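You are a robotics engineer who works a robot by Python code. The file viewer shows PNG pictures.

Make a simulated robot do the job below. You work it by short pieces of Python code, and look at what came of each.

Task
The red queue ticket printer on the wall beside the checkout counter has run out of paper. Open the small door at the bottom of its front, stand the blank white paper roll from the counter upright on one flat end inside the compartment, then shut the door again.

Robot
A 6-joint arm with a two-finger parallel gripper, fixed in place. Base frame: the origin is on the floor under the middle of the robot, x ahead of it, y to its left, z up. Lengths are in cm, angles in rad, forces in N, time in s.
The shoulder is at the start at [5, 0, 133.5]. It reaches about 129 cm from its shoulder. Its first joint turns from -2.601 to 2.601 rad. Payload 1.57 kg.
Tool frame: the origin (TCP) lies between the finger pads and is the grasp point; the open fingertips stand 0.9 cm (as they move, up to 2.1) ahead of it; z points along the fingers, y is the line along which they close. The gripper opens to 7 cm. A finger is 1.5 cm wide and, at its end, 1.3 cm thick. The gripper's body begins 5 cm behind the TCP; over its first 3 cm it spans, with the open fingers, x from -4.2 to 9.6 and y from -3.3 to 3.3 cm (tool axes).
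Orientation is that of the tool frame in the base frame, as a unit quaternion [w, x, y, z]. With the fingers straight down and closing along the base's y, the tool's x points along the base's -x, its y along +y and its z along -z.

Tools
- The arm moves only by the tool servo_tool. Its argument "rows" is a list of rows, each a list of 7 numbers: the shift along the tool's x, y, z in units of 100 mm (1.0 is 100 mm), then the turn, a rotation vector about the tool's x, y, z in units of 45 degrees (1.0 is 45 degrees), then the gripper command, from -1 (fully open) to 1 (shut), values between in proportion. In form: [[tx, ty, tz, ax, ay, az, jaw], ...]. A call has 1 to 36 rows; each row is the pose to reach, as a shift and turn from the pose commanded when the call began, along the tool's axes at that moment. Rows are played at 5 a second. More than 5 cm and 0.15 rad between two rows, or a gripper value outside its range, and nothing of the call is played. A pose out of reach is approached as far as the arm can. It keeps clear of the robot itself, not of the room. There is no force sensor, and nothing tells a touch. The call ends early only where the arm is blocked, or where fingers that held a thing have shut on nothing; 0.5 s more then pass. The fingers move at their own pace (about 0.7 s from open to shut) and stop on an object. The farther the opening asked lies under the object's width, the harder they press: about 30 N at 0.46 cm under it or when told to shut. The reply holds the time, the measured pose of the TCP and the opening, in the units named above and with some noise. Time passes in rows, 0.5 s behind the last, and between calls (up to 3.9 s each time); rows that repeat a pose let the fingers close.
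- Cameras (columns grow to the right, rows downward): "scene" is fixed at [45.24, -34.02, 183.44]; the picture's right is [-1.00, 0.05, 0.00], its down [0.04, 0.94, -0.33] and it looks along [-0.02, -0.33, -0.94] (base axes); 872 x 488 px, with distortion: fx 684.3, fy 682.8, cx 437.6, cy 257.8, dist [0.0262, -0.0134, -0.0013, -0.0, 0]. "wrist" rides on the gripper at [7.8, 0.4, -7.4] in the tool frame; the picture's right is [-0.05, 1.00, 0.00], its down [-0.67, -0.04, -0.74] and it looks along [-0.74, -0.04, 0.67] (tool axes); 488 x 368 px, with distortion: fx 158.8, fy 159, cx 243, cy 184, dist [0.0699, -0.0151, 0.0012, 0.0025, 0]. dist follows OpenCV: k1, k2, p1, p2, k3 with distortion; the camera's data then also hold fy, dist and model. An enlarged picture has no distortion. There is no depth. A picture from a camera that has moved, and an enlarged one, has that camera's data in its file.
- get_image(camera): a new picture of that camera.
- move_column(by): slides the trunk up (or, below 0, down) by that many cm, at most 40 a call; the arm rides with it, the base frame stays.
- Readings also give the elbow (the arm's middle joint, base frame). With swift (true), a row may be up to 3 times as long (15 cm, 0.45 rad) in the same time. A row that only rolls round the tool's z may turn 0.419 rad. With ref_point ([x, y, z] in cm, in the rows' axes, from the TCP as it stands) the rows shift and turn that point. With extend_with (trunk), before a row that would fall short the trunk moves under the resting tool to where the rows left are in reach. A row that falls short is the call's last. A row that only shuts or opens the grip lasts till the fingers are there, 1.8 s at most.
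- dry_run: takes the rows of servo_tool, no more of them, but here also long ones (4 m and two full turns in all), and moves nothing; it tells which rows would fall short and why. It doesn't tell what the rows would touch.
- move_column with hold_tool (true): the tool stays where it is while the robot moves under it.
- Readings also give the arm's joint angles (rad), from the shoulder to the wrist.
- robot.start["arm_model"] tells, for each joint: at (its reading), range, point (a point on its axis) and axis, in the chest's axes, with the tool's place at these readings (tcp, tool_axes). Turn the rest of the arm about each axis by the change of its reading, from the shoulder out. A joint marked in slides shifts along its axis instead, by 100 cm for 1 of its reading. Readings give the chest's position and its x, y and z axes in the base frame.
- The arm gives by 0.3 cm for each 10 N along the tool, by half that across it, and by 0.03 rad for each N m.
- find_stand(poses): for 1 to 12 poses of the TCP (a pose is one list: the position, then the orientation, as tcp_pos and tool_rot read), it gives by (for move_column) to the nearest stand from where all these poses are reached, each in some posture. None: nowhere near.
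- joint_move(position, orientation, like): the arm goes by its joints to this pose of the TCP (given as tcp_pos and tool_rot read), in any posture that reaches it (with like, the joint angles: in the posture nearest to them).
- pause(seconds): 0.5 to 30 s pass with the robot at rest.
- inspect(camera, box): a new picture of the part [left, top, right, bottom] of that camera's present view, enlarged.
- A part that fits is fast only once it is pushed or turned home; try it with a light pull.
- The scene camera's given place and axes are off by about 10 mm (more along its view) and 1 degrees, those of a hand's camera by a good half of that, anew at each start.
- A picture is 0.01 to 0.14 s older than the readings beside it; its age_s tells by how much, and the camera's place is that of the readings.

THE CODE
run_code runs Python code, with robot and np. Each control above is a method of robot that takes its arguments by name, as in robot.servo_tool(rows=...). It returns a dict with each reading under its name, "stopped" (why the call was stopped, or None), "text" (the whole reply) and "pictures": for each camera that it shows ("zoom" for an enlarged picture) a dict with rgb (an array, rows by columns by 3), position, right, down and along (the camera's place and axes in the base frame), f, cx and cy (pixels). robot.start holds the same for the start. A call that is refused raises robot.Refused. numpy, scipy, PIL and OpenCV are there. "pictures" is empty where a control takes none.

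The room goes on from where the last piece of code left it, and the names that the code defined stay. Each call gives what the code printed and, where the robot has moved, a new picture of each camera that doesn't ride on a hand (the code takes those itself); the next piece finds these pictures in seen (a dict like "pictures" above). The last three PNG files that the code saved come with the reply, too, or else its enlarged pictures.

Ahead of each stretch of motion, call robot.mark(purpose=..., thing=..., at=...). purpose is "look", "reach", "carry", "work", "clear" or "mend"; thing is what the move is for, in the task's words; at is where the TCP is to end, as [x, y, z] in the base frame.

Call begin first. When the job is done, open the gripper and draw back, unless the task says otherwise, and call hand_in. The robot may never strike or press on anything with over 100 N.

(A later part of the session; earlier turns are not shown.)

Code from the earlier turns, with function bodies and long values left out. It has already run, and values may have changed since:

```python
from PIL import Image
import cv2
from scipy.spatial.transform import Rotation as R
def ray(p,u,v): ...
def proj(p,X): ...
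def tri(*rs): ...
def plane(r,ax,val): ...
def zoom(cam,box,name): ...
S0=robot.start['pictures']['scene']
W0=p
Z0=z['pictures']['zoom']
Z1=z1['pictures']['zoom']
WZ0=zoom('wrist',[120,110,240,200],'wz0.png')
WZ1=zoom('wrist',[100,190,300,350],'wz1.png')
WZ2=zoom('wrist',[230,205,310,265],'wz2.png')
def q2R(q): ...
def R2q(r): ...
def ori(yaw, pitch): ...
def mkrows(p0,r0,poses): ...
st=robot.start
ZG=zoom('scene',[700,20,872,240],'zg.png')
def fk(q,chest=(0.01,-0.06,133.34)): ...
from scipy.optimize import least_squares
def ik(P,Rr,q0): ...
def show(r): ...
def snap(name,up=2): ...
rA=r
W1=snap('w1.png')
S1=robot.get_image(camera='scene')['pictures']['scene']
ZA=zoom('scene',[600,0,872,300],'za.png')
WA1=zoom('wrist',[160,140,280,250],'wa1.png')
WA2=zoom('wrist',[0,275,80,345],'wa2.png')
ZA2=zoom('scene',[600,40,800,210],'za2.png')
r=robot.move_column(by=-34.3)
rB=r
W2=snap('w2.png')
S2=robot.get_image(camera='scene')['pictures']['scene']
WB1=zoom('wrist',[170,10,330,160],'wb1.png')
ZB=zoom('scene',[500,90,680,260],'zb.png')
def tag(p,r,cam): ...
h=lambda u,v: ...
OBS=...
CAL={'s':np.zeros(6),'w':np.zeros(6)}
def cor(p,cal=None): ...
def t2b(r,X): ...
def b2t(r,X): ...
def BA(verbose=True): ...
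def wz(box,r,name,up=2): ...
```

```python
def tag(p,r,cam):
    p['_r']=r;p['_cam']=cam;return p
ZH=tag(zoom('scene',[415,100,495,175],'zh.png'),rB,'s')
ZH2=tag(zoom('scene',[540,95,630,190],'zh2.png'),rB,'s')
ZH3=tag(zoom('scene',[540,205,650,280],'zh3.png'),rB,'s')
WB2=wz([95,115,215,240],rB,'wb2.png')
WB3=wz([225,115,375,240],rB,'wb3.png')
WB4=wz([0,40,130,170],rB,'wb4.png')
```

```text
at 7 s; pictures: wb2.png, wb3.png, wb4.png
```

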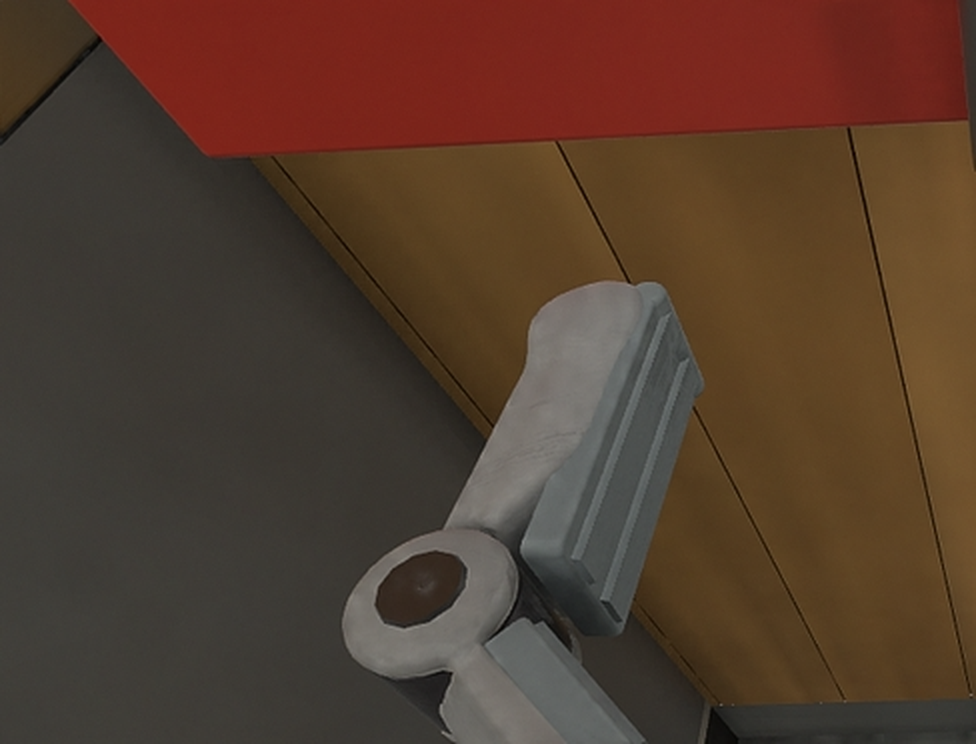

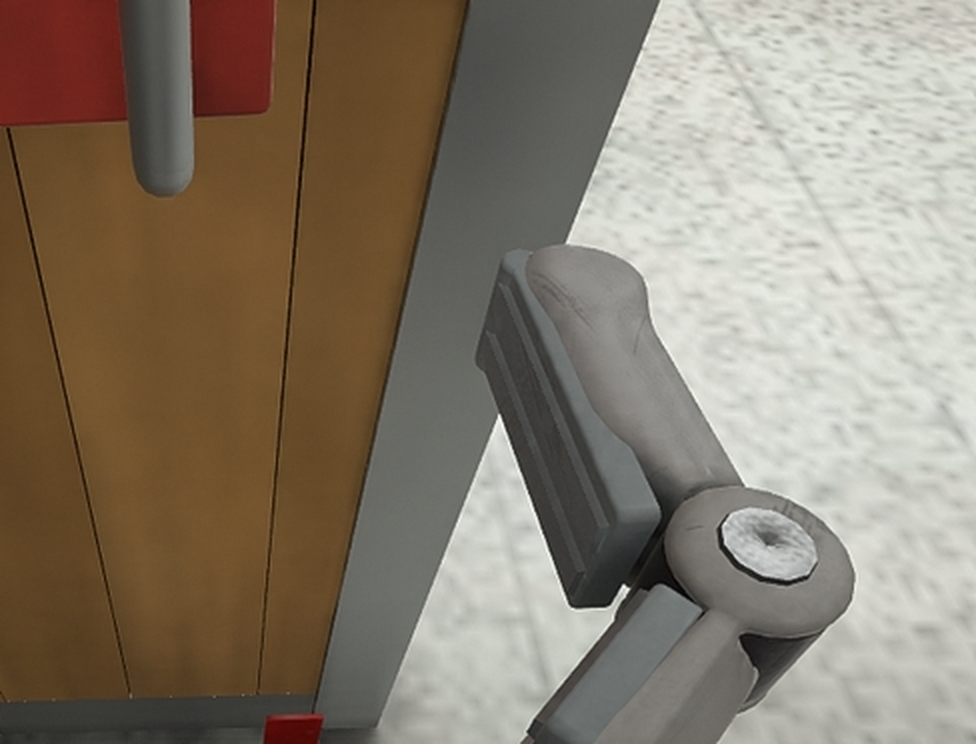

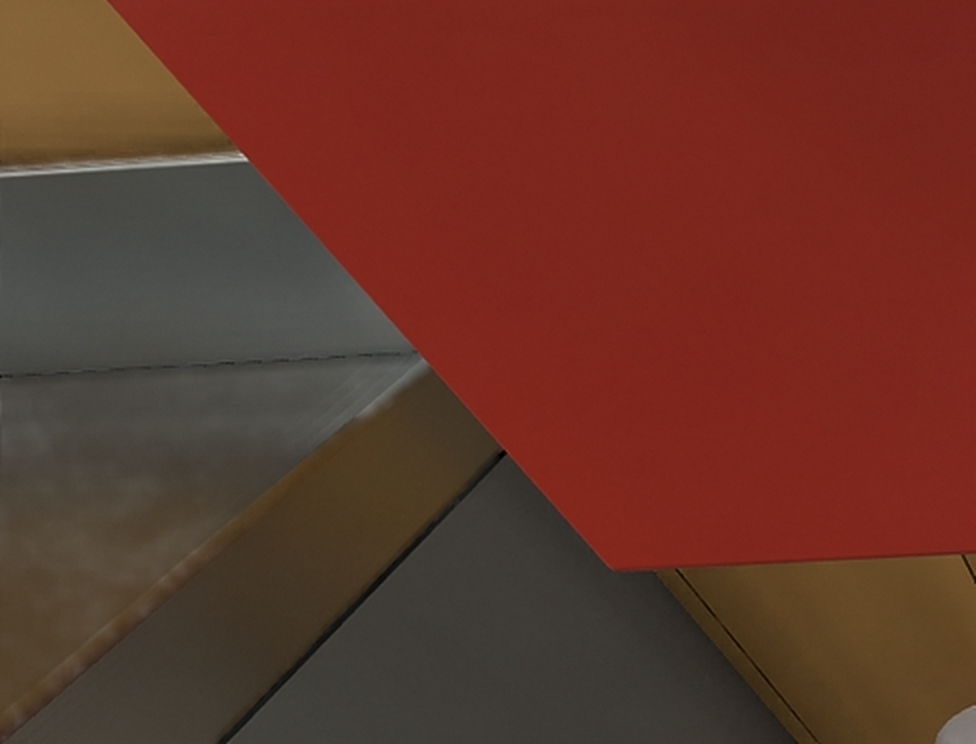

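```python
OBS={'DBm':[(WZ0,214,98),(WA1,368,295),(WB3,270,113)],
'DBp':[(ZH,308,443),(WZ0,320,356),(WB2,208,157)],
'DTm':[(ZH2,536,72),(WZ0,112,293),(WA1,370,223)],
'HL':[(WZ0,294,149),(WA1,342,331),(WB3,163,167),(ZH2,378,425)],
'HU':[(ZH2,445,262),(WA1,340,280),(W2,*h(474,42))],
'TR':[(ZH2,420,236),(WZ1,233,92),(WA1,295,293)],
'CU':[(Z0,494,175),(WA1,266,156),(WZ1,109,144)],
'P2':[(WB2,845,699),(ZA,106,412),(WA1,258,367)],
'P3':[(WB3,131,696),(ZB,124,458),(WA1,315,365)],
'P4':[(WB3,258,693),(ZB,262,450),(WA1,372,363)],
't_KL':[(WB2,421,587),(ZA2,224,163),(ZH3,200,250)],
't_KR':[(WB3,768,542),(ZH3,657,219)]}
KNOWN=[([.72,-3.55,.9],[(WB2,664,287),(ZH3,226,88)]),([-.72,-3.55,.9],[(WB2,705,385)]),([.72,3.55,.9],[(WB3,503,253),(ZH3,573,62),(ZA2,474,47)]),([-.72,3.55,.9],[(WB3,475,362),(ZH3,555,98),(ZA2,458,82)])]
def BA(verbose=True):
    names=list(OBS);X0=[]
    for n in names:
        X0.append([0.8,5*(1 if n.endswith('R') else -1),-3] if n.startswith('t_') else tri(*[ray(*o) for o in OBS[n]])[0])
    def f(x,rep=False):
        cal={'s':x[:6],'w':x[6:12]};X=x[12:].reshape(-1,3)
        res=list(x[:6]/np.array([.7,.7,1.2,.012,.012,.012]))+list(x[6:12]/np.array([.35,.35,.6,.007,.007,.007]))
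        for n,Xi,ob in [(n,Xi,OBS[n]) for n,Xi in zip(names,X)]+[('t_known',np.array(a),b) for a,b in KNOWN]:
            e=[]
            for p,u,v in ob:
                Y=t2b(p['_r'],Xi) if n.startswith('t_') else Xi
                d=proj(cor(p,cal),Y)[0]-[u,v];dist=np.linalg.norm(Y-p['position'])
                sig=np.hypot(1.5 if 'dist' not in p else .7,p['f']*np.hypot(0.08/dist,0.001));res+=list(d/sig);e.append((d*dist/p['f']).round(2).tolist())
            if rep: print(n,Xi.round(2),e)
        D=dict(zip(names,X));res+=list((D['t_KL']*[1,-1,1]-D['t_KR'])/0.03)
        return np.array(res)
    s=least_squares(f,np.r_[np.zeros(12),np.ravel(X0)]);f(s.x,verbose)
    CAL['s']=s.x[:6];CAL['w']=s.x[6:12];print({k:v.round(4) for k,v in CAL.items()},s.cost)
    return dict(zip(names,s.x[12:].reshape(-1,3)))
PT=BA()
cr=lambda p,u,v:ray(cor(p),u,v)
zt=PT['DTm'][2]
for n,a in [('door top back +x',(ZH,299,112)),('door top front +x',(ZH,299,136)),('door top back -x',(ZH2,532,59))]: print(n,plane(cr(*a),2,zt))
for n,a in [('side door back bot',(WZ0,199,97)),('side door front bot',(WZ0,214,98)),('body front bot',(WZ0,198,94)),('body front top',(WZ0,94,293)),('door back top',(WZ0,98,292))]: print(n,plane(cr(*a),0,PT['DBm'][0]))
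```

```text
DBm [ 21.19 -79.29  91.38] [[0.02, -0.02], [-0.05, -0.01], [0.01, -0.01]]
DBp [ 43.09 -79.47  91.22] [[-0.03, -0.05], [0.14, 0.11], [0.05, -0.0]]
DTm [ 21.22 -79.42 104.77] [[-0.01, 0.12], [-0.03, 0.01], [0.01, -0.07]]
HL [ 23.58 -75.65  92.87] [[-0.04, 0.12], [0.01, -0.08], [0.07, 0.04], [-0.05, 0.06]]
HU [ 23.59 -75.65 102.87] [[0.04, -0.24], [-0.07, 0.26], [0.0, 0.01]]
TR [ 26.05 -72.16 110.28] [[0.09, 0.05], [0.04, -0.04], [-0.09, -0.09]]
CU [ 27.68 -79.96 112.7 ] [[0.01, 0.12], [-0.01, -0.12], [0.01, -0.01]]
P2 [ 44.16 -95.29   9.17] [[-0.03, 0.1], [0.06, -0.1], [0.02, -0.24]]
P3 [ 30.98 -95.07  10.  ] [[0.01, -0.04], [0.02, 0.08], [-0.08, -0.06]]
P4 [ 17.98 -95.43   8.92] [[0.06, -0.04], [-0.02, 0.05], [-0.17, 0.03]]
t_KL [ 0.93 -4.55 -2.78] [[-0.02, -0.02], [-0.01, 0.03], [0.01, -0.03]]
t_KR [ 0.93  4.56 -2.78] [[-0.01, 0.02], [-0.02, -0.01]]
t_known [ 0.72 -3.55  0.9 ] [[-0.03, 0.01], [-0.06, -0.04]]
t_known [-0.72 -3.55  0.9 ] [[-0.05, -0.04]]
t_known [0.72 3.55 0.9 ] [[0.02, 0.05], [-0.03, 0.03], [0.03, 0.04]]
t_known [-0.72  3.55  0.9 ] [[0.03, -0.07], [0.02, -0.04], [0.0, -0.04]]
{'s': array([ 0.5168,  0.4618,  1.7707, -0.0037, -0.0034,  0.019 ]), 'w': array([-0.2187,  0.1305,  0.9422, -0.0043,  0.0042,  0.0059])} 15.609286453124996
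door top back +x [ 43.04 -79.86 104.77]
door top front +x [ 43.08 -79.32 104.77]
door top back -x [ 21.25 -79.92 104.77]
side door back bot [ 21.19 -80.12  91.24]
side door front bot [ 21.19 -79.3   91.41]
body front bot [ 21.19 -80.26  90.94]
body front top [ 21.19 -80.07 104.74]
door back top [ 21.19 -79.94 104.7 ]
at 7 s; pictures: none, as the robot has not moved
```

```python
def ypr(r):
    M=q2R(r['tool_rot']).as_matrix();zt=M[:,2]
    return np.degrees([np.arctan2(zt[0],-zt[1]),-np.arcsin(zt[2]),np.arcsin(M[2,1])])
def dirv(yaw): a=np.radians(yaw);return np.array([np.sin(a),-np.cos(a)])
def prow(r,pts):
    # pts: (x,y,yaw,jaw); planar motion from the present pose
    p0=np.array(r['tcp_pos']);r0=q2R(r['tool_rot']);y0=ypr(r)[0]
    return mkrows(p0,r0,[([x,y,p0[2]],R.from_euler('z',yaw-y0,degrees=True)*r0,j) for x,y,yaw,j in pts])
def ease(n): 
    t=np.arange(1,n+1)/n;return t*t*(3-2*t)
jaw=lambda g:1-2*g/7
def show(r):
    print(r['stopped'],'t',r['time'],'tcp',r['tcp_pos'],'ypr',ypr(r).round(2),'gap',r['finger_gap'],'j',r['joint angles'],'chest',r['chest position'])
B0=np.array([23.59,-75.65]);T=B0-0.5*dirv(0)
c=np.array(r['tcp_pos'][:2])
pts=[(*(c+(T-c)*s),0,-1+(jaw(3.5)+1)*s) for s in ease(7)]+[(*T,0,1)]
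rows=prow(r,pts);print(robot.dry_run(rows=rows)['text'])
robot.mark(purpose='reach',thing='handle of the small door',at=[*map(float,T),97.5])
r=robot.servo_tool(rows=rows);show(r);rC=r
W3=tag(snap('w3.png'),r,'w');ZC=tag(zoom('scene',[510,90,670,250],'zc.png'),r,'s')
```

```text
every row is in reach
None t 9.5 tcp [23.61, -75.01, 97.52] ypr [-0.34  5.39 -0.1 ] gap 1.12 j [1.253, 0.0, 0.058, 0.058, -1.285, -0.335, -1.841] chest [-0.01, 0.18, 99.16]
at 10 s; pictures: scene, w3.png, zc.png
```

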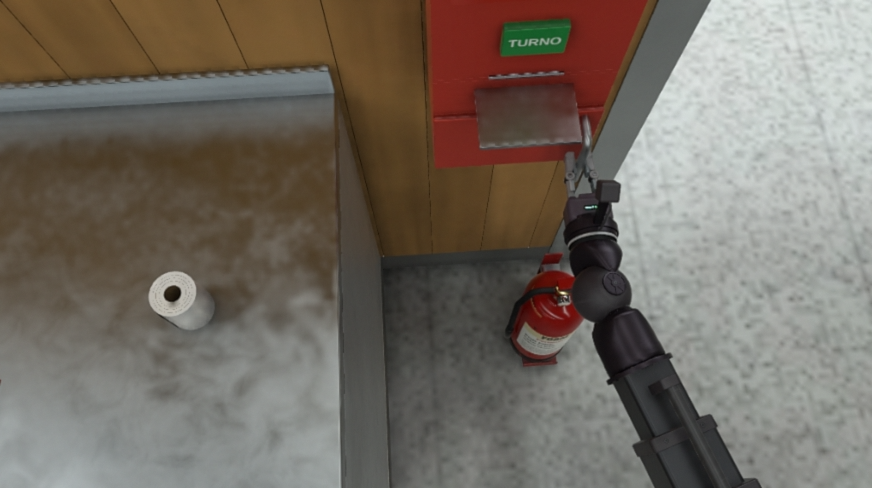

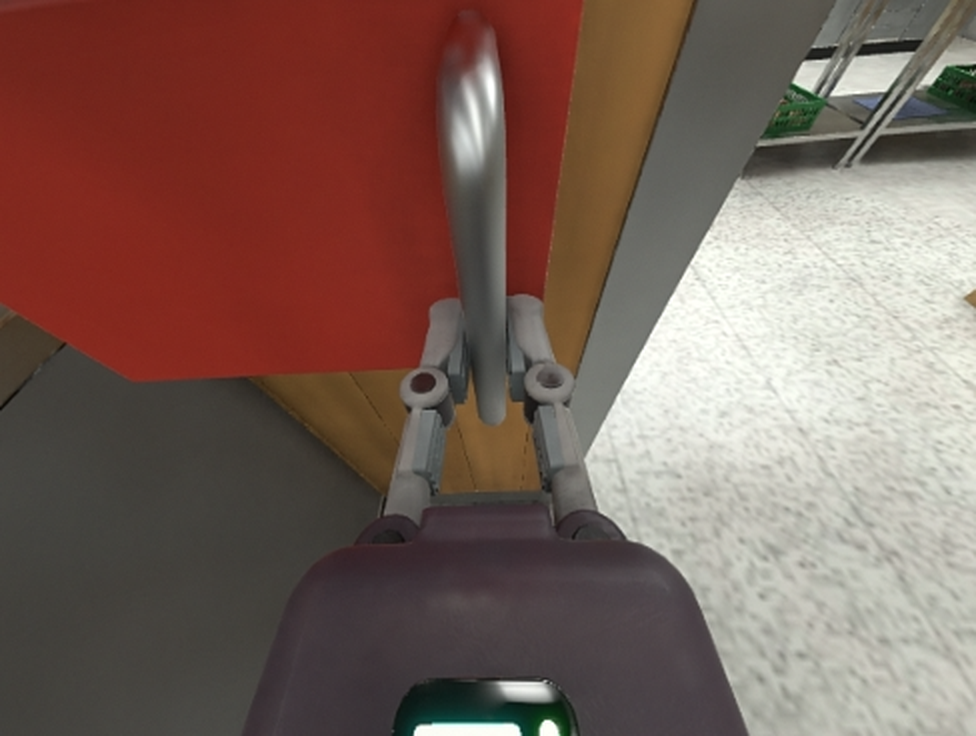

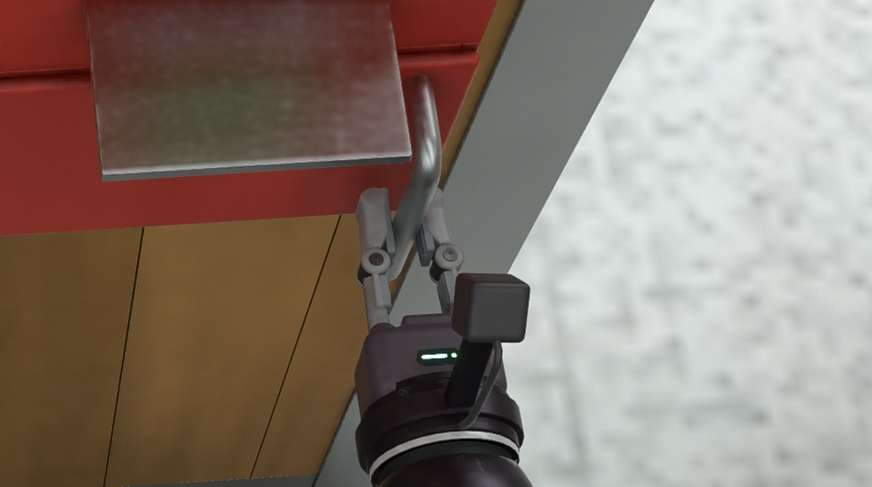

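```python
H=np.array([42.9,-79.7])
def rot2(v,deg): a=np.radians(deg);return np.array([[np.cos(a),-np.sin(a)],[np.sin(a),np.cos(a)]])@v
def bar(th): return H+rot2(B0-H,-th)
def psi(th): return -0.6*th
def arc(th,j=1): return (*(bar(th)-0.55*dirv(psi(th))),psi(th),j)
pts=[arc(35*s) for s in ease(10)]
print(robot.dry_run(rows=prow(r,[arc(t) for t in range(5,96,5)]))['text'])
robot.mark(purpose='work',thing='small door of the ticket printer',at=[*map(float,arc(90)[:2]),97.5])
r=robot.servo_tool(rows=prow(r,pts));show(r);rD=r;print(pts[-1])
W4=tag(snap('w4.png'),r,'w');ZD=tag(zoom('scene',[410,90,620,290],'zd.png'),r,'s');ZD2=tag(zoom('scene',[415,100,495,175],'zd2.png'),r,'s')
```

```text
every row is in reach
None t 11.8 tcp [29.28, -64.75, 97.4] ypr [-21.29   5.22  -0.13] gap 1.12 j [0.993, 0.0, 0.044, 0.044, -1.456, -0.951, -1.635] chest [-0.01, 0.18, 99.16]
(np.float64(29.60226096425122), np.float64(-64.79320400011743), np.float64(-21.0), 1)
at 12 s; pictures: scene, w4.png, zd.png, zd2.png
```

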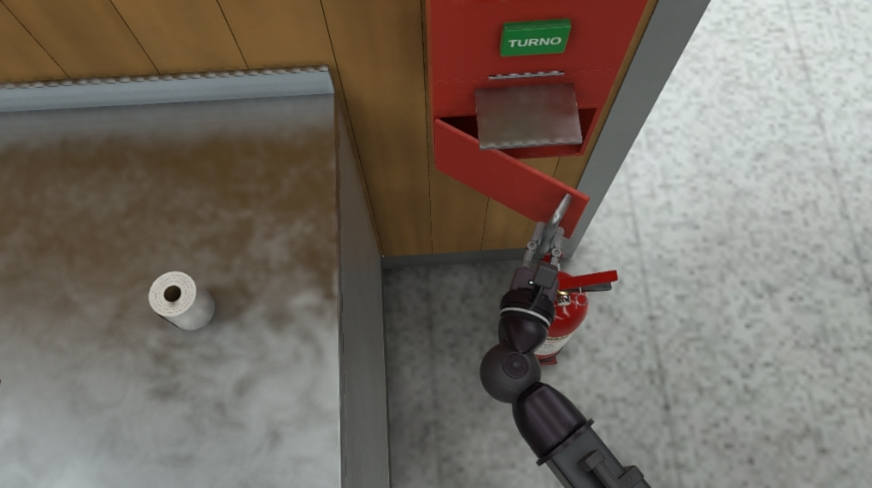

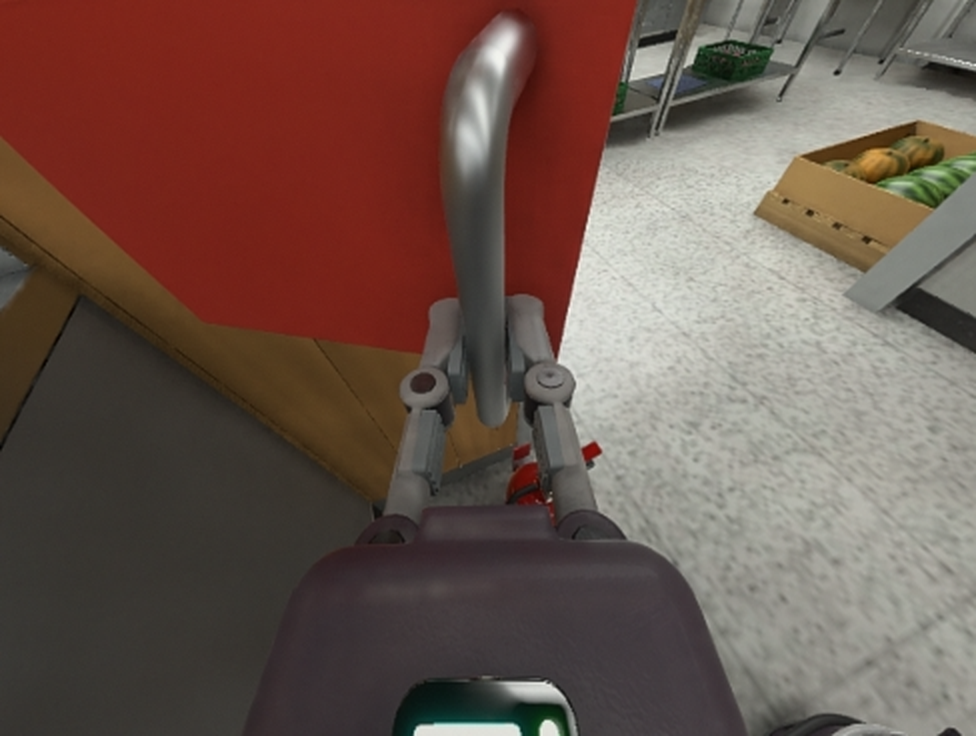

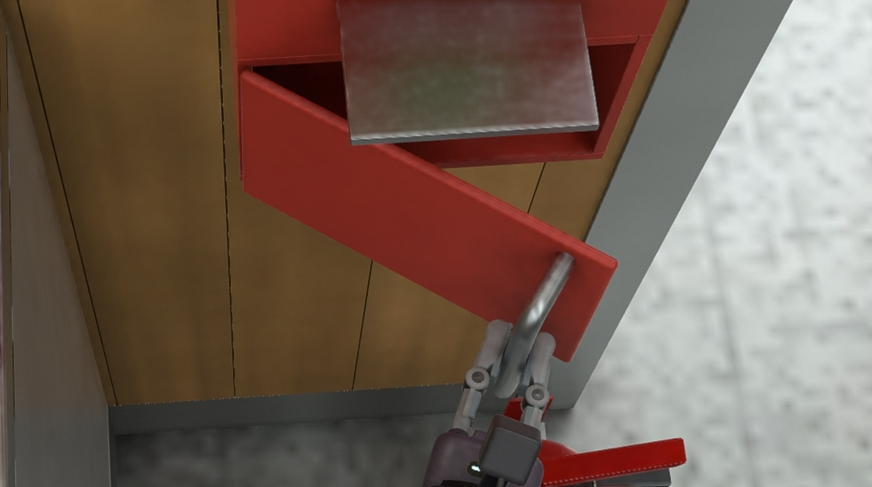

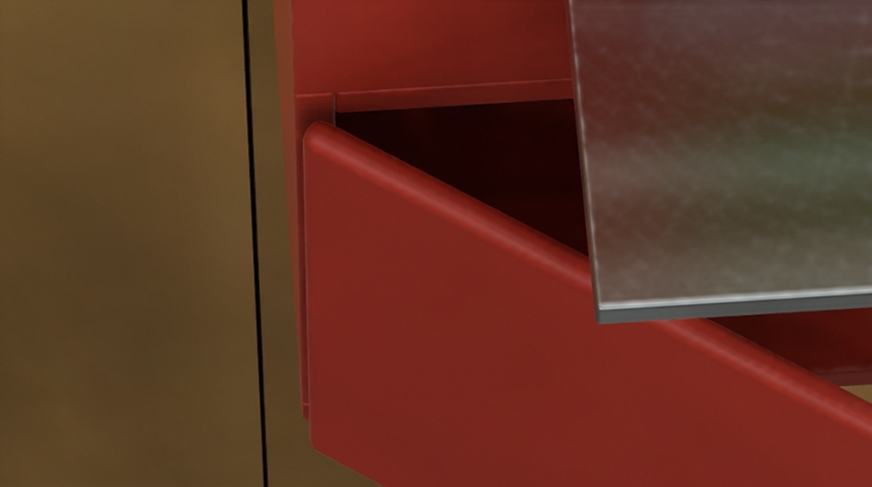

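```python
H=np.array([43.2,-79.25])
rc=dict(r);rc['tcp_pos']=[29.55,-64.85,r['tcp_pos'][2]]
pts=[arc(35+55*s) for s in ease(13)]
rows=prow(rc,pts);print(robot.dry_run(rows=rows)['text'])
r=robot.servo_tool(rows=rows);show(r);rE=r;print(pts[-1])
W5=tag(snap('w5.png'),r,'w');ZE=tag(zoom('scene',[240,90,620,400],'ze.png'),r,'s');ZE2=tag(zoom('scene',[420,90,620,180],'ze2.png'),r,'s')
```

```text
every row is in reach
None t 14.6 tcp [46.99, -59.52, 97.49] ypr [-53.52   5.33  -0.39] gap 1.12 j [0.705, 0.0, 0.134, 0.134, -1.477, -1.801, -1.543] chest [0.02, -0.0, 99.2]
(np.float64(47.24495934690622), np.float64(-59.31671811123914), np.float64(-54.0), 1)
at 15 s; pictures: scene, w5.png, ze.png, ze2.png
```

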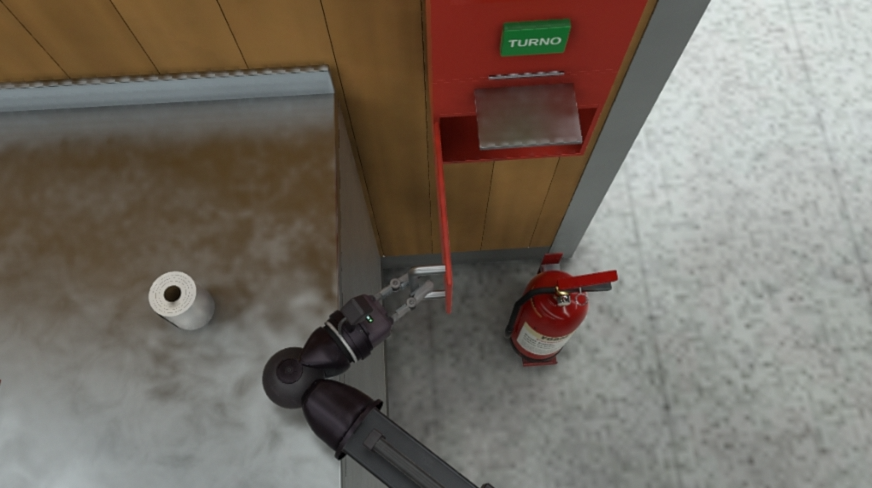

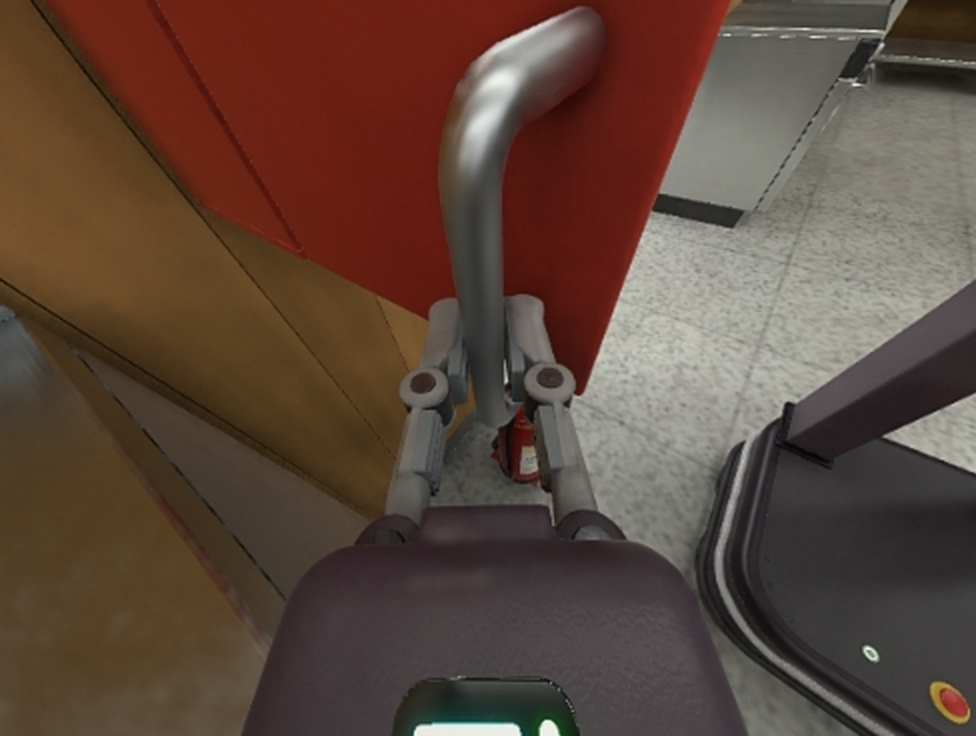

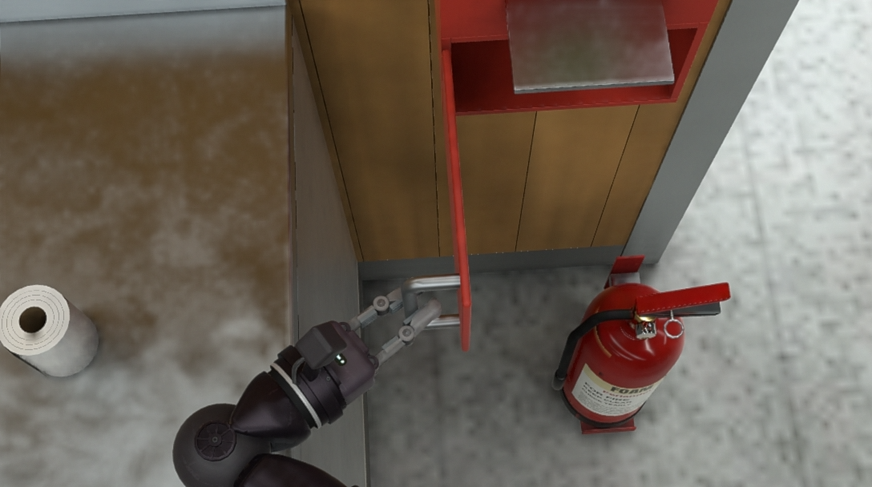

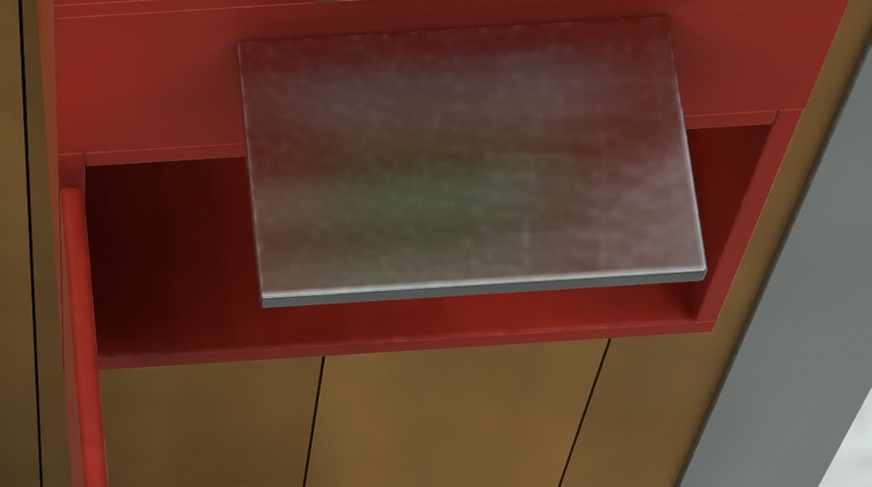

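```python
for n,uv in [('floor -x',(697,321)),('bottom -x',(712,331)),('top -x',(772,124)),('top +x',(86,166)),('floor +x',(100,357)),('outer top',(803,109))]:
    print(n,plane(cr(ZE2,*uv),1,-80.15))
print('door tip',plane(cr(ZE,466,306),2,104.77),plane(cr(ZE,465,350),2,91.3))
# roll: fit a cylinder to rim points
TOP=[(Z1,261,225),(Z1,489,200),(Z1,387,104),(Z1,360,323),(Z1,461,133),(Z1,284,291),(Z1,453,280),(WA2,75,109),(WA2,96,135),(WA2,66,205),(WA2,20,256),(WA2,20,121),(WZ2,175,288)]
BOT=[(Z1,578,275),(Z1,560,332),(Z1,515,374),(Z1,460,389),(WA2,276,152),(WA2,255,210),(WA2,213,255),(WA2,268,128),(WZ2,170,185),(WZ2,133,197),(WZ2,207,197)]
def rollfit(TOP,BOT):
    def f(x):
        return [np.linalg.norm(pl(cr(*a),zz)[:2]-x[:2])-x[2] for S,zz in ((TOP,x[3]),(BOT,x[4])) for a in S]
    s=least_squares(f,[78.7,-60.8,3,97.4,89.4]);print(s.x.round(2),s.fun.round(2));return s.x
def pl(r,zz): o,d=r;return o+d*(zz-o[2])/d[2]
RO=rollfit(TOP,BOT)
for zz in (89,90,91):
    print(zz,plane(cr(S0,334,95),2,zz),plane(cr(S0,335,160),2,zz),plane(cr(WB4,424,358),2,zz),plane(cr(WB4,10,705),2,zz),plane(cr(WZ2,10,72),2,zz))
# camera housing corners in the tool frame
for uv in [(545,99),(640,99),(627,199),(535,197),(503,96),(492,183)]:
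    o,d=cr(ZA2,*uv);ot=b2t(rA,o);dt=q2R(rA['tool_rot']).inv().apply(d)
    print(uv,plane((ot,dt),1,-0.9),plane((ot,dt),1,1.5))
for uv in [(472,262),(481,318),(498,219),(507,275)]:
    o,d=cr(ZG,*uv);ot=b2t(st,o);dt=q2R(st['tool_rot']).inv().apply(d)
    print(uv,plane((ot,dt),1,-1.3),plane((ot,dt),1,1.3))
```

```text
floor -x [ 21.87 -80.15  91.89]
bottom -x [ 21.21 -80.15  91.09]
top -x [ 21.95 -80.15 104.22]
top +x [ 42.28 -80.15 104.17]
floor +x [ 41.9  -80.15  91.9 ]
outer top [ 21.19 -80.15 104.96]
door tip [ 42.63 -57.37 104.77] [ 42.62 -57.48  91.3 ]
[ 77.7  -60.72   2.99  97.48  89.92] [ 0.11 -0.1   0.01  0.02 -0.09  0.1  -0.12 -0.03  0.16  0.19  0.26 -0.22
 -0.22 -0.14 -0.15 -0.08  0.02  0.1   0.27  0.27 -0.   -0.22  0.16 -0.3 ]
89 [ 58.02 -94.23  89.  ] [ 58.03 -82.91  89.  ] [ 59.99 -95.54  89.  ] [ 60.27 -78.09  89.  ] [ 59.22 -71.41  89.  ]
90 [ 57.87 -93.58  90.  ] [ 57.89 -82.39  90.  ] [ 57.73 -93.39  90.  ] [ 57.99 -77.01  90.  ] [ 57.52 -71.18  90.  ]
91 [ 57.73 -92.94  91.  ] [ 57.74 -81.86  91.  ] [ 55.47 -91.24  91.  ] [ 55.72 -75.93  91.  ] [ 55.82 -70.96  91.  ]
(545, 99) [11.24 -0.9  -9.17] [ 7.05  1.5  -5.95]
(640, 99) [ 14.54  -0.9  -11.87] [10.75  1.5  -8.96]
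(627, 199) [ 13.06  -0.9  -13.23] [  9.09   1.5  -10.49]
(535, 197) [  9.67  -0.9  -10.68] [ 5.31  1.5  -7.63]
(503, 96) [ 9.58 -0.9  -7.74] [ 5.2   1.5  -4.35]
(492, 183) [ 8.01 -0.9  -9.04] [ 3.44  1.5  -5.8 ]
(472, 262) [-4.25 -1.3  -6.69] [ -6.68   1.3  -11.68]
(481, 318) [-1.6 -1.3 -0.9] [-4.25  1.3  -6.37]
(498, 219) [ -4.57  -1.3  -10.4 ] [ -6.97   1.3  -15.08]
(507, 275) [-2.09 -1.3  -5.22] [ -4.7    1.3  -10.33]
at 15 s; pictures: none, as the robot has not moved
```

```python
print('tray front',[plane(cr(*a),1,-72.16) for a in [(ZH2,420,236),(ZH2,417,247),(ZH,596,304),(ZH,598,323)]])
print('tray back',[plane(cr(ZE2,*uv),1,-80.15) for uv in [(237,42),(668,16)]])
print('tray side',[plane(cr(WZ1,*uv),0,26.05) for uv in [(233,92),(233,85),(175,87),(178,94)]])
ZE3=tag(zoom('scene',[320,260,440,370],'ze3.png'),rE,'s')
Image.fromarray(WZ1['rgb'][60:170,150:290]).resize((980,770),Image.LANCZOS).save('t.png')
Image.fromarray(ZG['rgb'][170:460,440:700]).resize((780,870),Image.LANCZOS).save('t2.png')
```

```text
tray front [array([ 26.16, -72.16, 110.39]), array([ 26.13, -72.16, 109.87]), array([ 38.1 , -72.16, 110.53]), array([ 38.03, -72.16, 109.81])]
tray back [array([ 38.07, -80.15, 110.25]), array([ 26.12, -80.15, 110.27])]
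tray side [array([ 26.05, -72.19, 110.32]), array([ 26.05, -72.27, 109.84]), array([ 26.05, -75.99, 109.85]), array([ 26.05, -75.66, 110.33])]
at 15 s; pictures: ze3.png, t.png, t2.png
```

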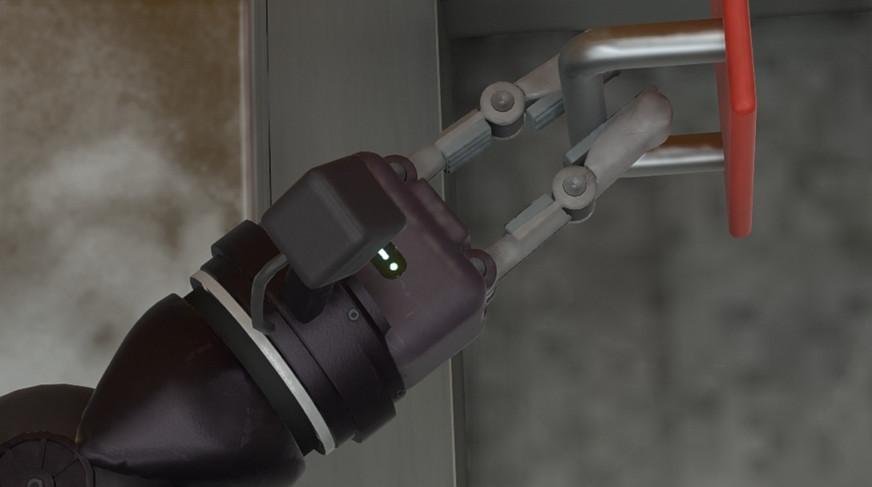

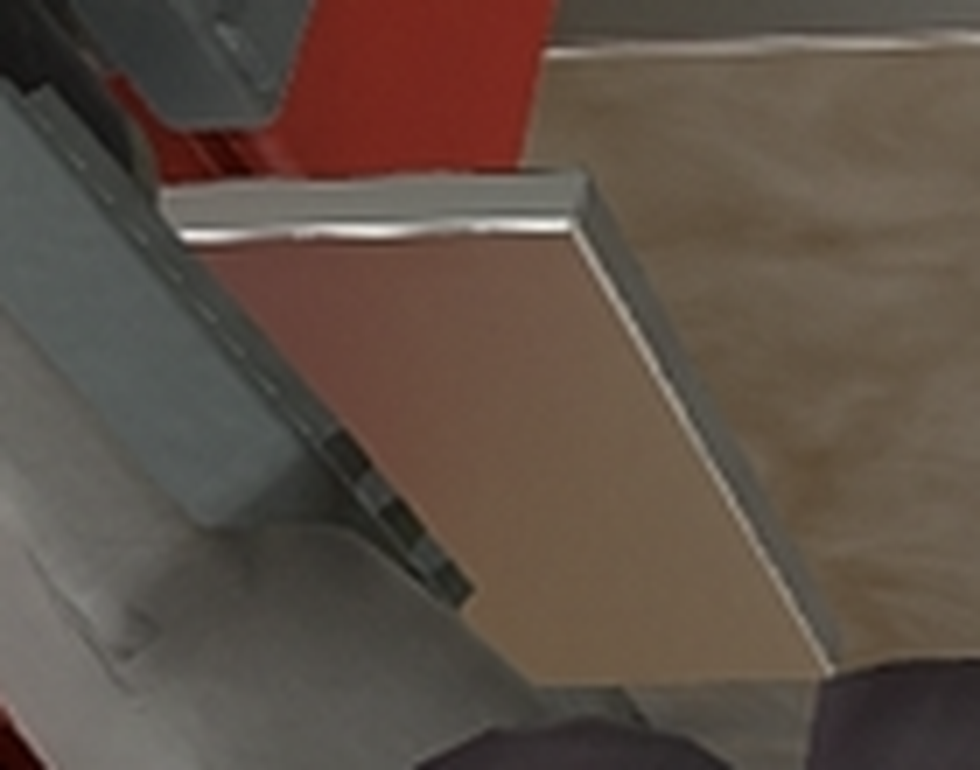

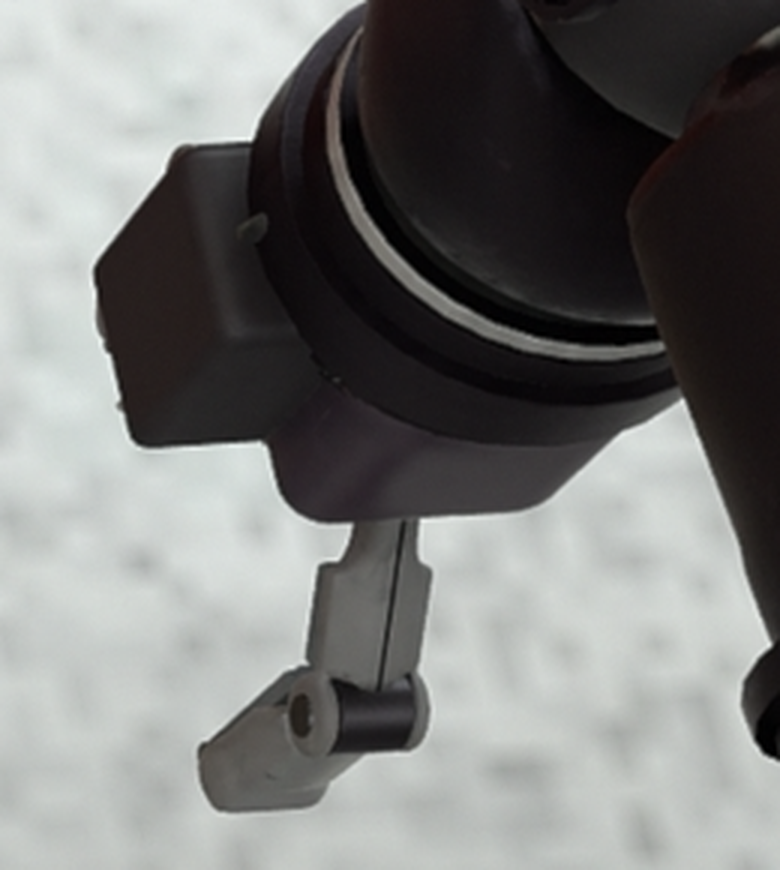

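```python
def tr(p,u,v):
    o,d=cr(p,u,v);return b2t(p['_r'],o),q2R(p['_r']['tool_rot']).inv().apply(d)
for n,ob in [('top -y',[(ZA2,545,101),(ZH3,565,303),(ZE3,312,172)]),('top +y',[(ZA2,638,102),(ZH3,685,304),(ZE3,364,242)]),('front -y',[(ZA2,504,97),(ZH3,526,270),(ZE3,356,155)]),('front +y',[(ZH3,648,270),(ZE3,404,222)])]:
    print(n,tri(*[tr(*o) for o in ob]))
for a,b in [((500,219),(514,280)),((472,260),(484,319))]:
    for w_ in (1.2,1.3,1.4,1.5): print(w_,plane(tr(ZG,*a),1,-w_),plane(tr(ZG,*b),1,w_))
print('pin',plane(tr(ZG,440+303/3,170+716/3),1,4.56))
```

```text
top -y (array([10.65, -0.52, -8.81]), [0.07, 0.05, 0.06])
top +y (array([10.44,  1.66, -8.87]), [0.07, 0.02, 0.08])
front -y (array([ 9.15, -0.62, -7.44]), [0.03, 0.03, 0.02])
front +y (array([ 9.16,  1.56, -7.6 ]), [0.02, 0.02])
1.2 [ -4.57  -1.2  -10.57] [-4.1   1.2  -9.64]
1.3 [ -4.48  -1.3  -10.39] [-4.21  1.3  -9.84]
1.4 [ -4.39  -1.4  -10.21] [ -4.31   1.4  -10.04]
1.5 [ -4.3   -1.5  -10.03] [ -4.41   1.5  -10.24]
1.2 [-4.41 -1.2  -7.07] [-3.96  1.2  -6.04]
1.3 [-4.32 -1.3  -6.88] [-4.07  1.3  -6.25]
1.4 [-4.23 -1.4  -6.69] [-4.17  1.4  -6.46]
1.5 [-4.13 -1.5  -6.5 ] [-4.27  1.5  -6.67]
pin [-1.02  4.56 -3.39]
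at 15 s; pictures: none, as the robot has not moved
```

```python
im=cv2.resize(W0['rgb'],None,fx=6,fy=6,interpolation=cv2.INTER_CUBIC)
for x in (58,68,78):
    for y in (-45,-35,-25):
        u,v=(proj(cor(W0),[x,y,90])[0]+.5)*6
        cv2.circle(im,(int(u),int(v)),3,(0,255,0),-1);cv2.putText(im,f'{x},{y}',(int(u),int(v)-5),0,.4,(255,255,0),1)
Image.fromarray(im[600:1700,1350:2400]).save('t.png')
```

```text
at 15 s; pictures: t.png
```

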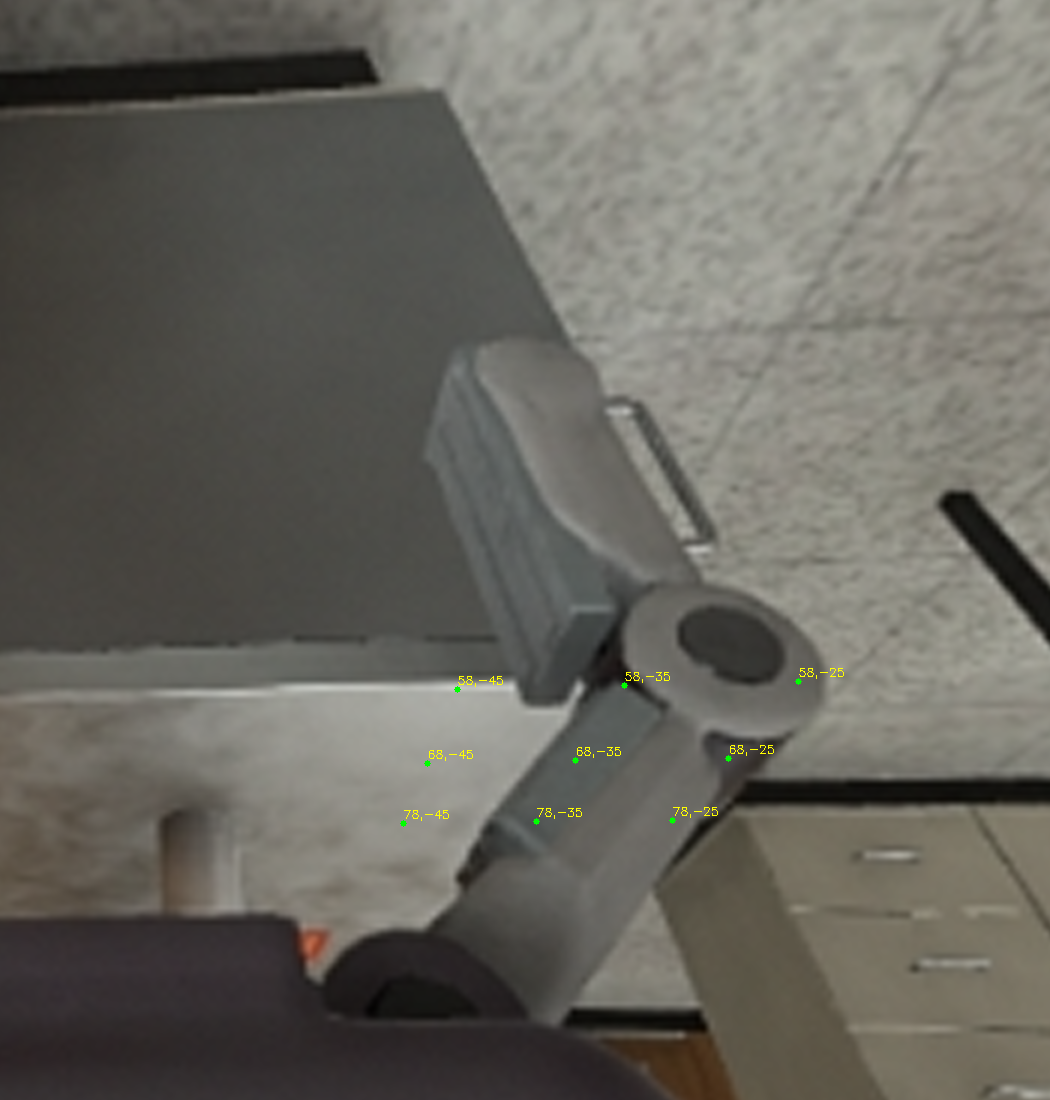

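```python
from scipy.interpolate import PchipInterpolator,CubicSpline
def spline(keys,n,acc=0.25):
    K=np.array(keys,float);d=np.r_[0,np.cumsum(np.linalg.norm(np.diff(K[:,:3]*[1,1,.25],axis=0),axis=1))];d/=d[-1]
    t=np.linspace(0,1,1001);v=np.minimum(1,np.minimum(t,1-t)/acc);s=np.cumsum(v);s/=s[-1]
    u=np.interp(np.arange(1,n+1)/n,t,s)
    out=PchipInterpolator(d,K)(u);out[:,3]=np.clip(out[:,3],-1,1);return [tuple(o) for o in out]
RC=np.array([77.7,-60.6]);YR=25
pre=RC-9*dirv(YR)
rc=dict(r);rc['tcp_pos']=[47.1,-59.42,r['tcp_pos'][2]]
j1=jaw(3.2)
pts=[(47.1,-59.42,ypr(r)[0],j1)]+spline([(47.1,-59.42,-53.5,j1),(50.8,-56.7,-52,j1),(57,-54,-30,-1),(66,-52.6,0,-1),(*pre,YR,-1)],17)
rows=prow(rc,pts);print(robot.dry_run(rows=rows)['text'],np.abs(np.diff(np.array(pts),axis=0)).max(0))
robot.mark(purpose='reach',thing='blank white paper roll',at=[77.7,-60.6,94.7])
r=robot.servo_tool(rows=rows);show(r);rF=r;print(pts[-1])
W6=tag(snap('w6.png'),r,'w');WF=wz([185,70,300,185],r,'wf.png');ZF=tag(zoom('scene',[130,255,290,400],'zf.png'),r,'s')
```

```text
every row is in reach [2.14052593 1.08416296 8.40311868 0.49469641]
None t 19.0 tcp [74.01, -52.24, 97.32] ypr [24.93  5.64 -0.25] gap 6.99 j [0.525, 0.0, 0.113, 0.113, -1.398, -0.616, -1.709] chest [-0.07, 0.05, 99.23]
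(np.float64(73.8964356443337), np.float64(-52.443229916670155), np.float64(25.0), np.float64(-1.0))
at 19 s; pictures: scene, w6.png, wf.png, zf.png
```

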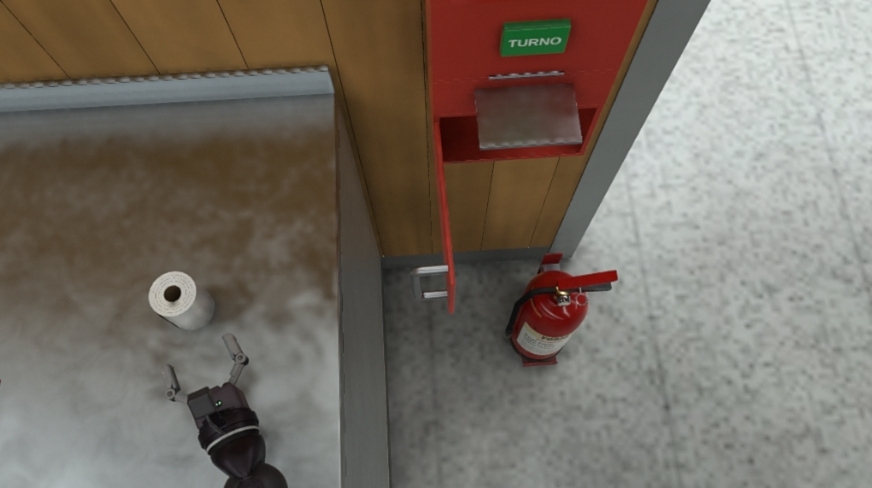

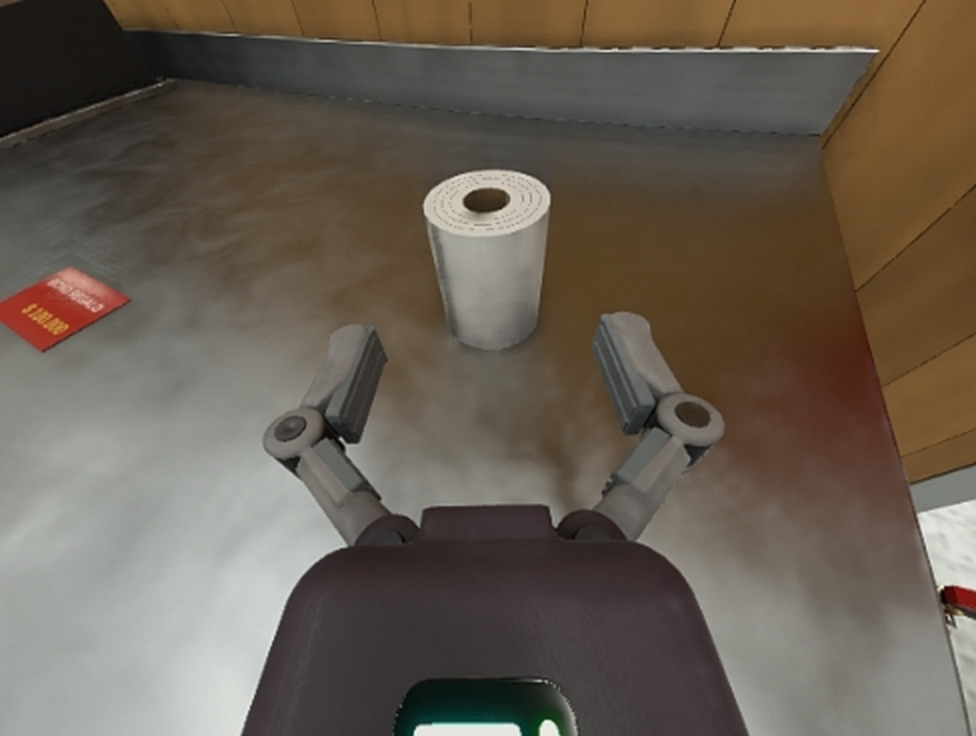

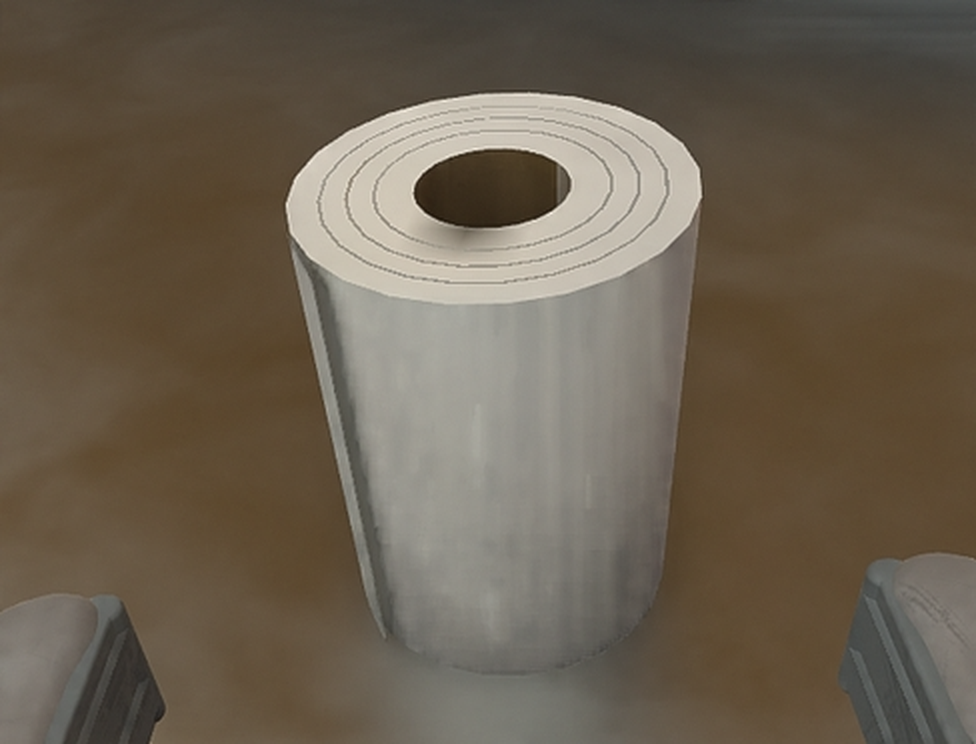

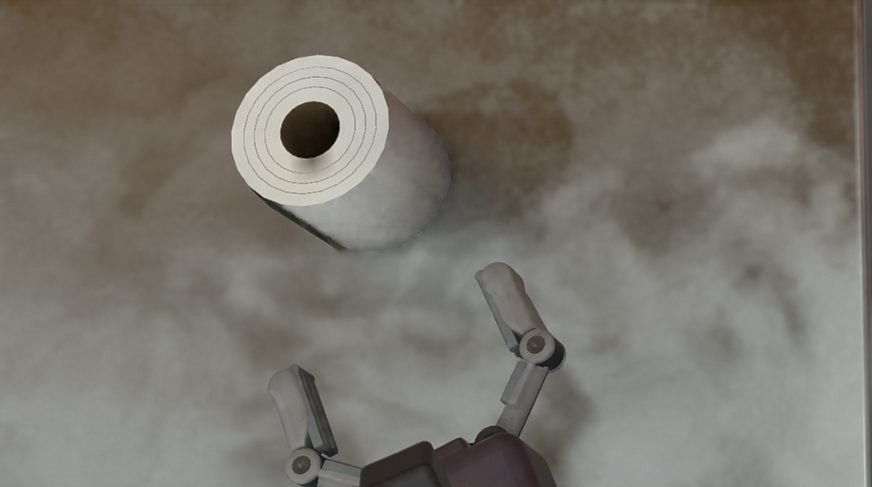

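```python
OBS['t_KL'].append((ZF,302,465));OBS['t_KR'].append((ZF,535,344))
OBS['RT']=[(ZF,310,129.5),(Z1,374.5,213),(WF,492,186)]
OBS['CC']=[(S0,334.5,94),(W6,*h(820,135))]
OBS['HL'].append((W3,*h(492,411)));OBS['DBp'].append((W3,*h(135,382)))
PT=BA()
TOP2=TOP[:7]+[(WF,286,207),(WF,702,185),(WF,505,93),(WF,480,303),(WF,360,128),(WF,625,111),(WF,335,273),(WF,638,266)]
BOT2=BOT[:4]+[(WF,510,674),(WF,420,658),(WF,600,655),(WF,650,610)]
RO=rollfit(TOP2,BOT2)
print(b2t(r,[RO[0],RO[1],RO[3]]))
print('flap',plane(cr(WF,386,638),2,RO[4]),b2t(r,plane(cr(WF,386,638),2,RO[4])))
yb=PT['DBm'][1]-0.8
for n,uv in [('floor -x',(697,321)),('top -x',(772,124)),('floor +x',(100,357))]: print(n,plane(cr(ZE2,*uv),1,yb))
```

```text
DBm [ 21.17 -79.22  91.41] [[0.01, -0.01], [-0.03, -0.0], [0.0, -0.01]]
DBp [ 43.05 -79.45  91.19] [[0.02, 0.0], [0.12, 0.06], [0.04, 0.08], [-0.06, -0.2]]
DTm [ 21.21 -79.39 104.75] [[-0.01, 0.13], [-0.04, 0.02], [0.01, -0.08]]
HL [ 23.6  -75.58  92.88] [[-0.02, 0.15], [0.0, -0.05], [0.02, 0.07], [-0.07, 0.1], [0.09, -0.09]]
HU [ 23.57 -75.63 102.86] [[0.06, -0.23], [-0.05, 0.25], [-0.01, 0.01]]
TR [ 26.05 -72.16 110.27] [[0.08, 0.05], [0.04, -0.04], [-0.09, -0.1]]
CU [ 27.66 -79.97 112.68] [[0.01, 0.13], [-0.01, -0.13], [0.0, -0.01]]
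P2 [ 44.15 -95.23   9.21] [[-0.04, 0.11], [0.07, -0.09], [0.05, -0.27]]
P3 [ 30.98 -94.95  10.1 ] [[-0.0, -0.04], [0.03, 0.1], [-0.05, -0.09]]
P4 [ 18.01 -95.23   9.16] [[0.05, -0.05], [-0.01, 0.07], [-0.16, 0.01]]
t_KL [ 0.92 -4.55 -2.78] [[-0.02, 0.01], [-0.01, 0.05], [0.03, -0.05], [-0.02, -0.03]]
t_KR [ 0.93  4.56 -2.78] [[-0.01, 0.01], [-0.01, -0.05], [-0.0, -0.01]]
RT [ 78.01 -60.89  97.22] [[-0.01, 0.01], [-0.01, -0.0], [0.01, 0.0]]
CC [ 57.91 -94.09  89.66] [[-0.09, -0.04], [0.08, 0.09]]
t_known [ 0.72 -3.55  0.9 ] [[-0.04, 0.02], [-0.04, -0.05]]
t_known [-0.72 -3.55  0.9 ] [[-0.06, -0.03]]
t_known [0.72 3.55 0.9 ] [[0.02, 0.04], [-0.02, -0.0], [0.01, 0.05]]
t_known [-0.72  3.55  0.9 ] [[0.03, -0.08], [0.03, -0.07], [-0.01, -0.04]]
{'s': array([ 0.4446,  0.3863,  1.7092, -0.0043, -0.003 ,  0.0212]), 'w': array([-0.2284,  0.1181,  0.9479, -0.0053,  0.0051,  0.0087])} 19.056366033936026
[ 78.03 -60.94   3.    97.18  89.5 ] [-0.04  0.04 -0.01  0.02 -0.01 -0.   -0.02  0.04  0.04  0.02 -0.02 -0.03
 -0.01 -0.01  0.01 -0.04 -0.06 -0.04  0.   -0.04  0.08  0.04  0.04]
[0.798604   0.01301752 9.55233061]
flap [ 79.55 -58.13  89.5 ] [-7.0390116  -2.51101673  8.40733077]
floor -x [ 21.91 -80.02  92.09]
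top -x [ 21.99 -80.02 104.42]
floor +x [ 41.91 -80.02  92.2 ]
at 19 s; pictures: none, as the robot has not moved
```

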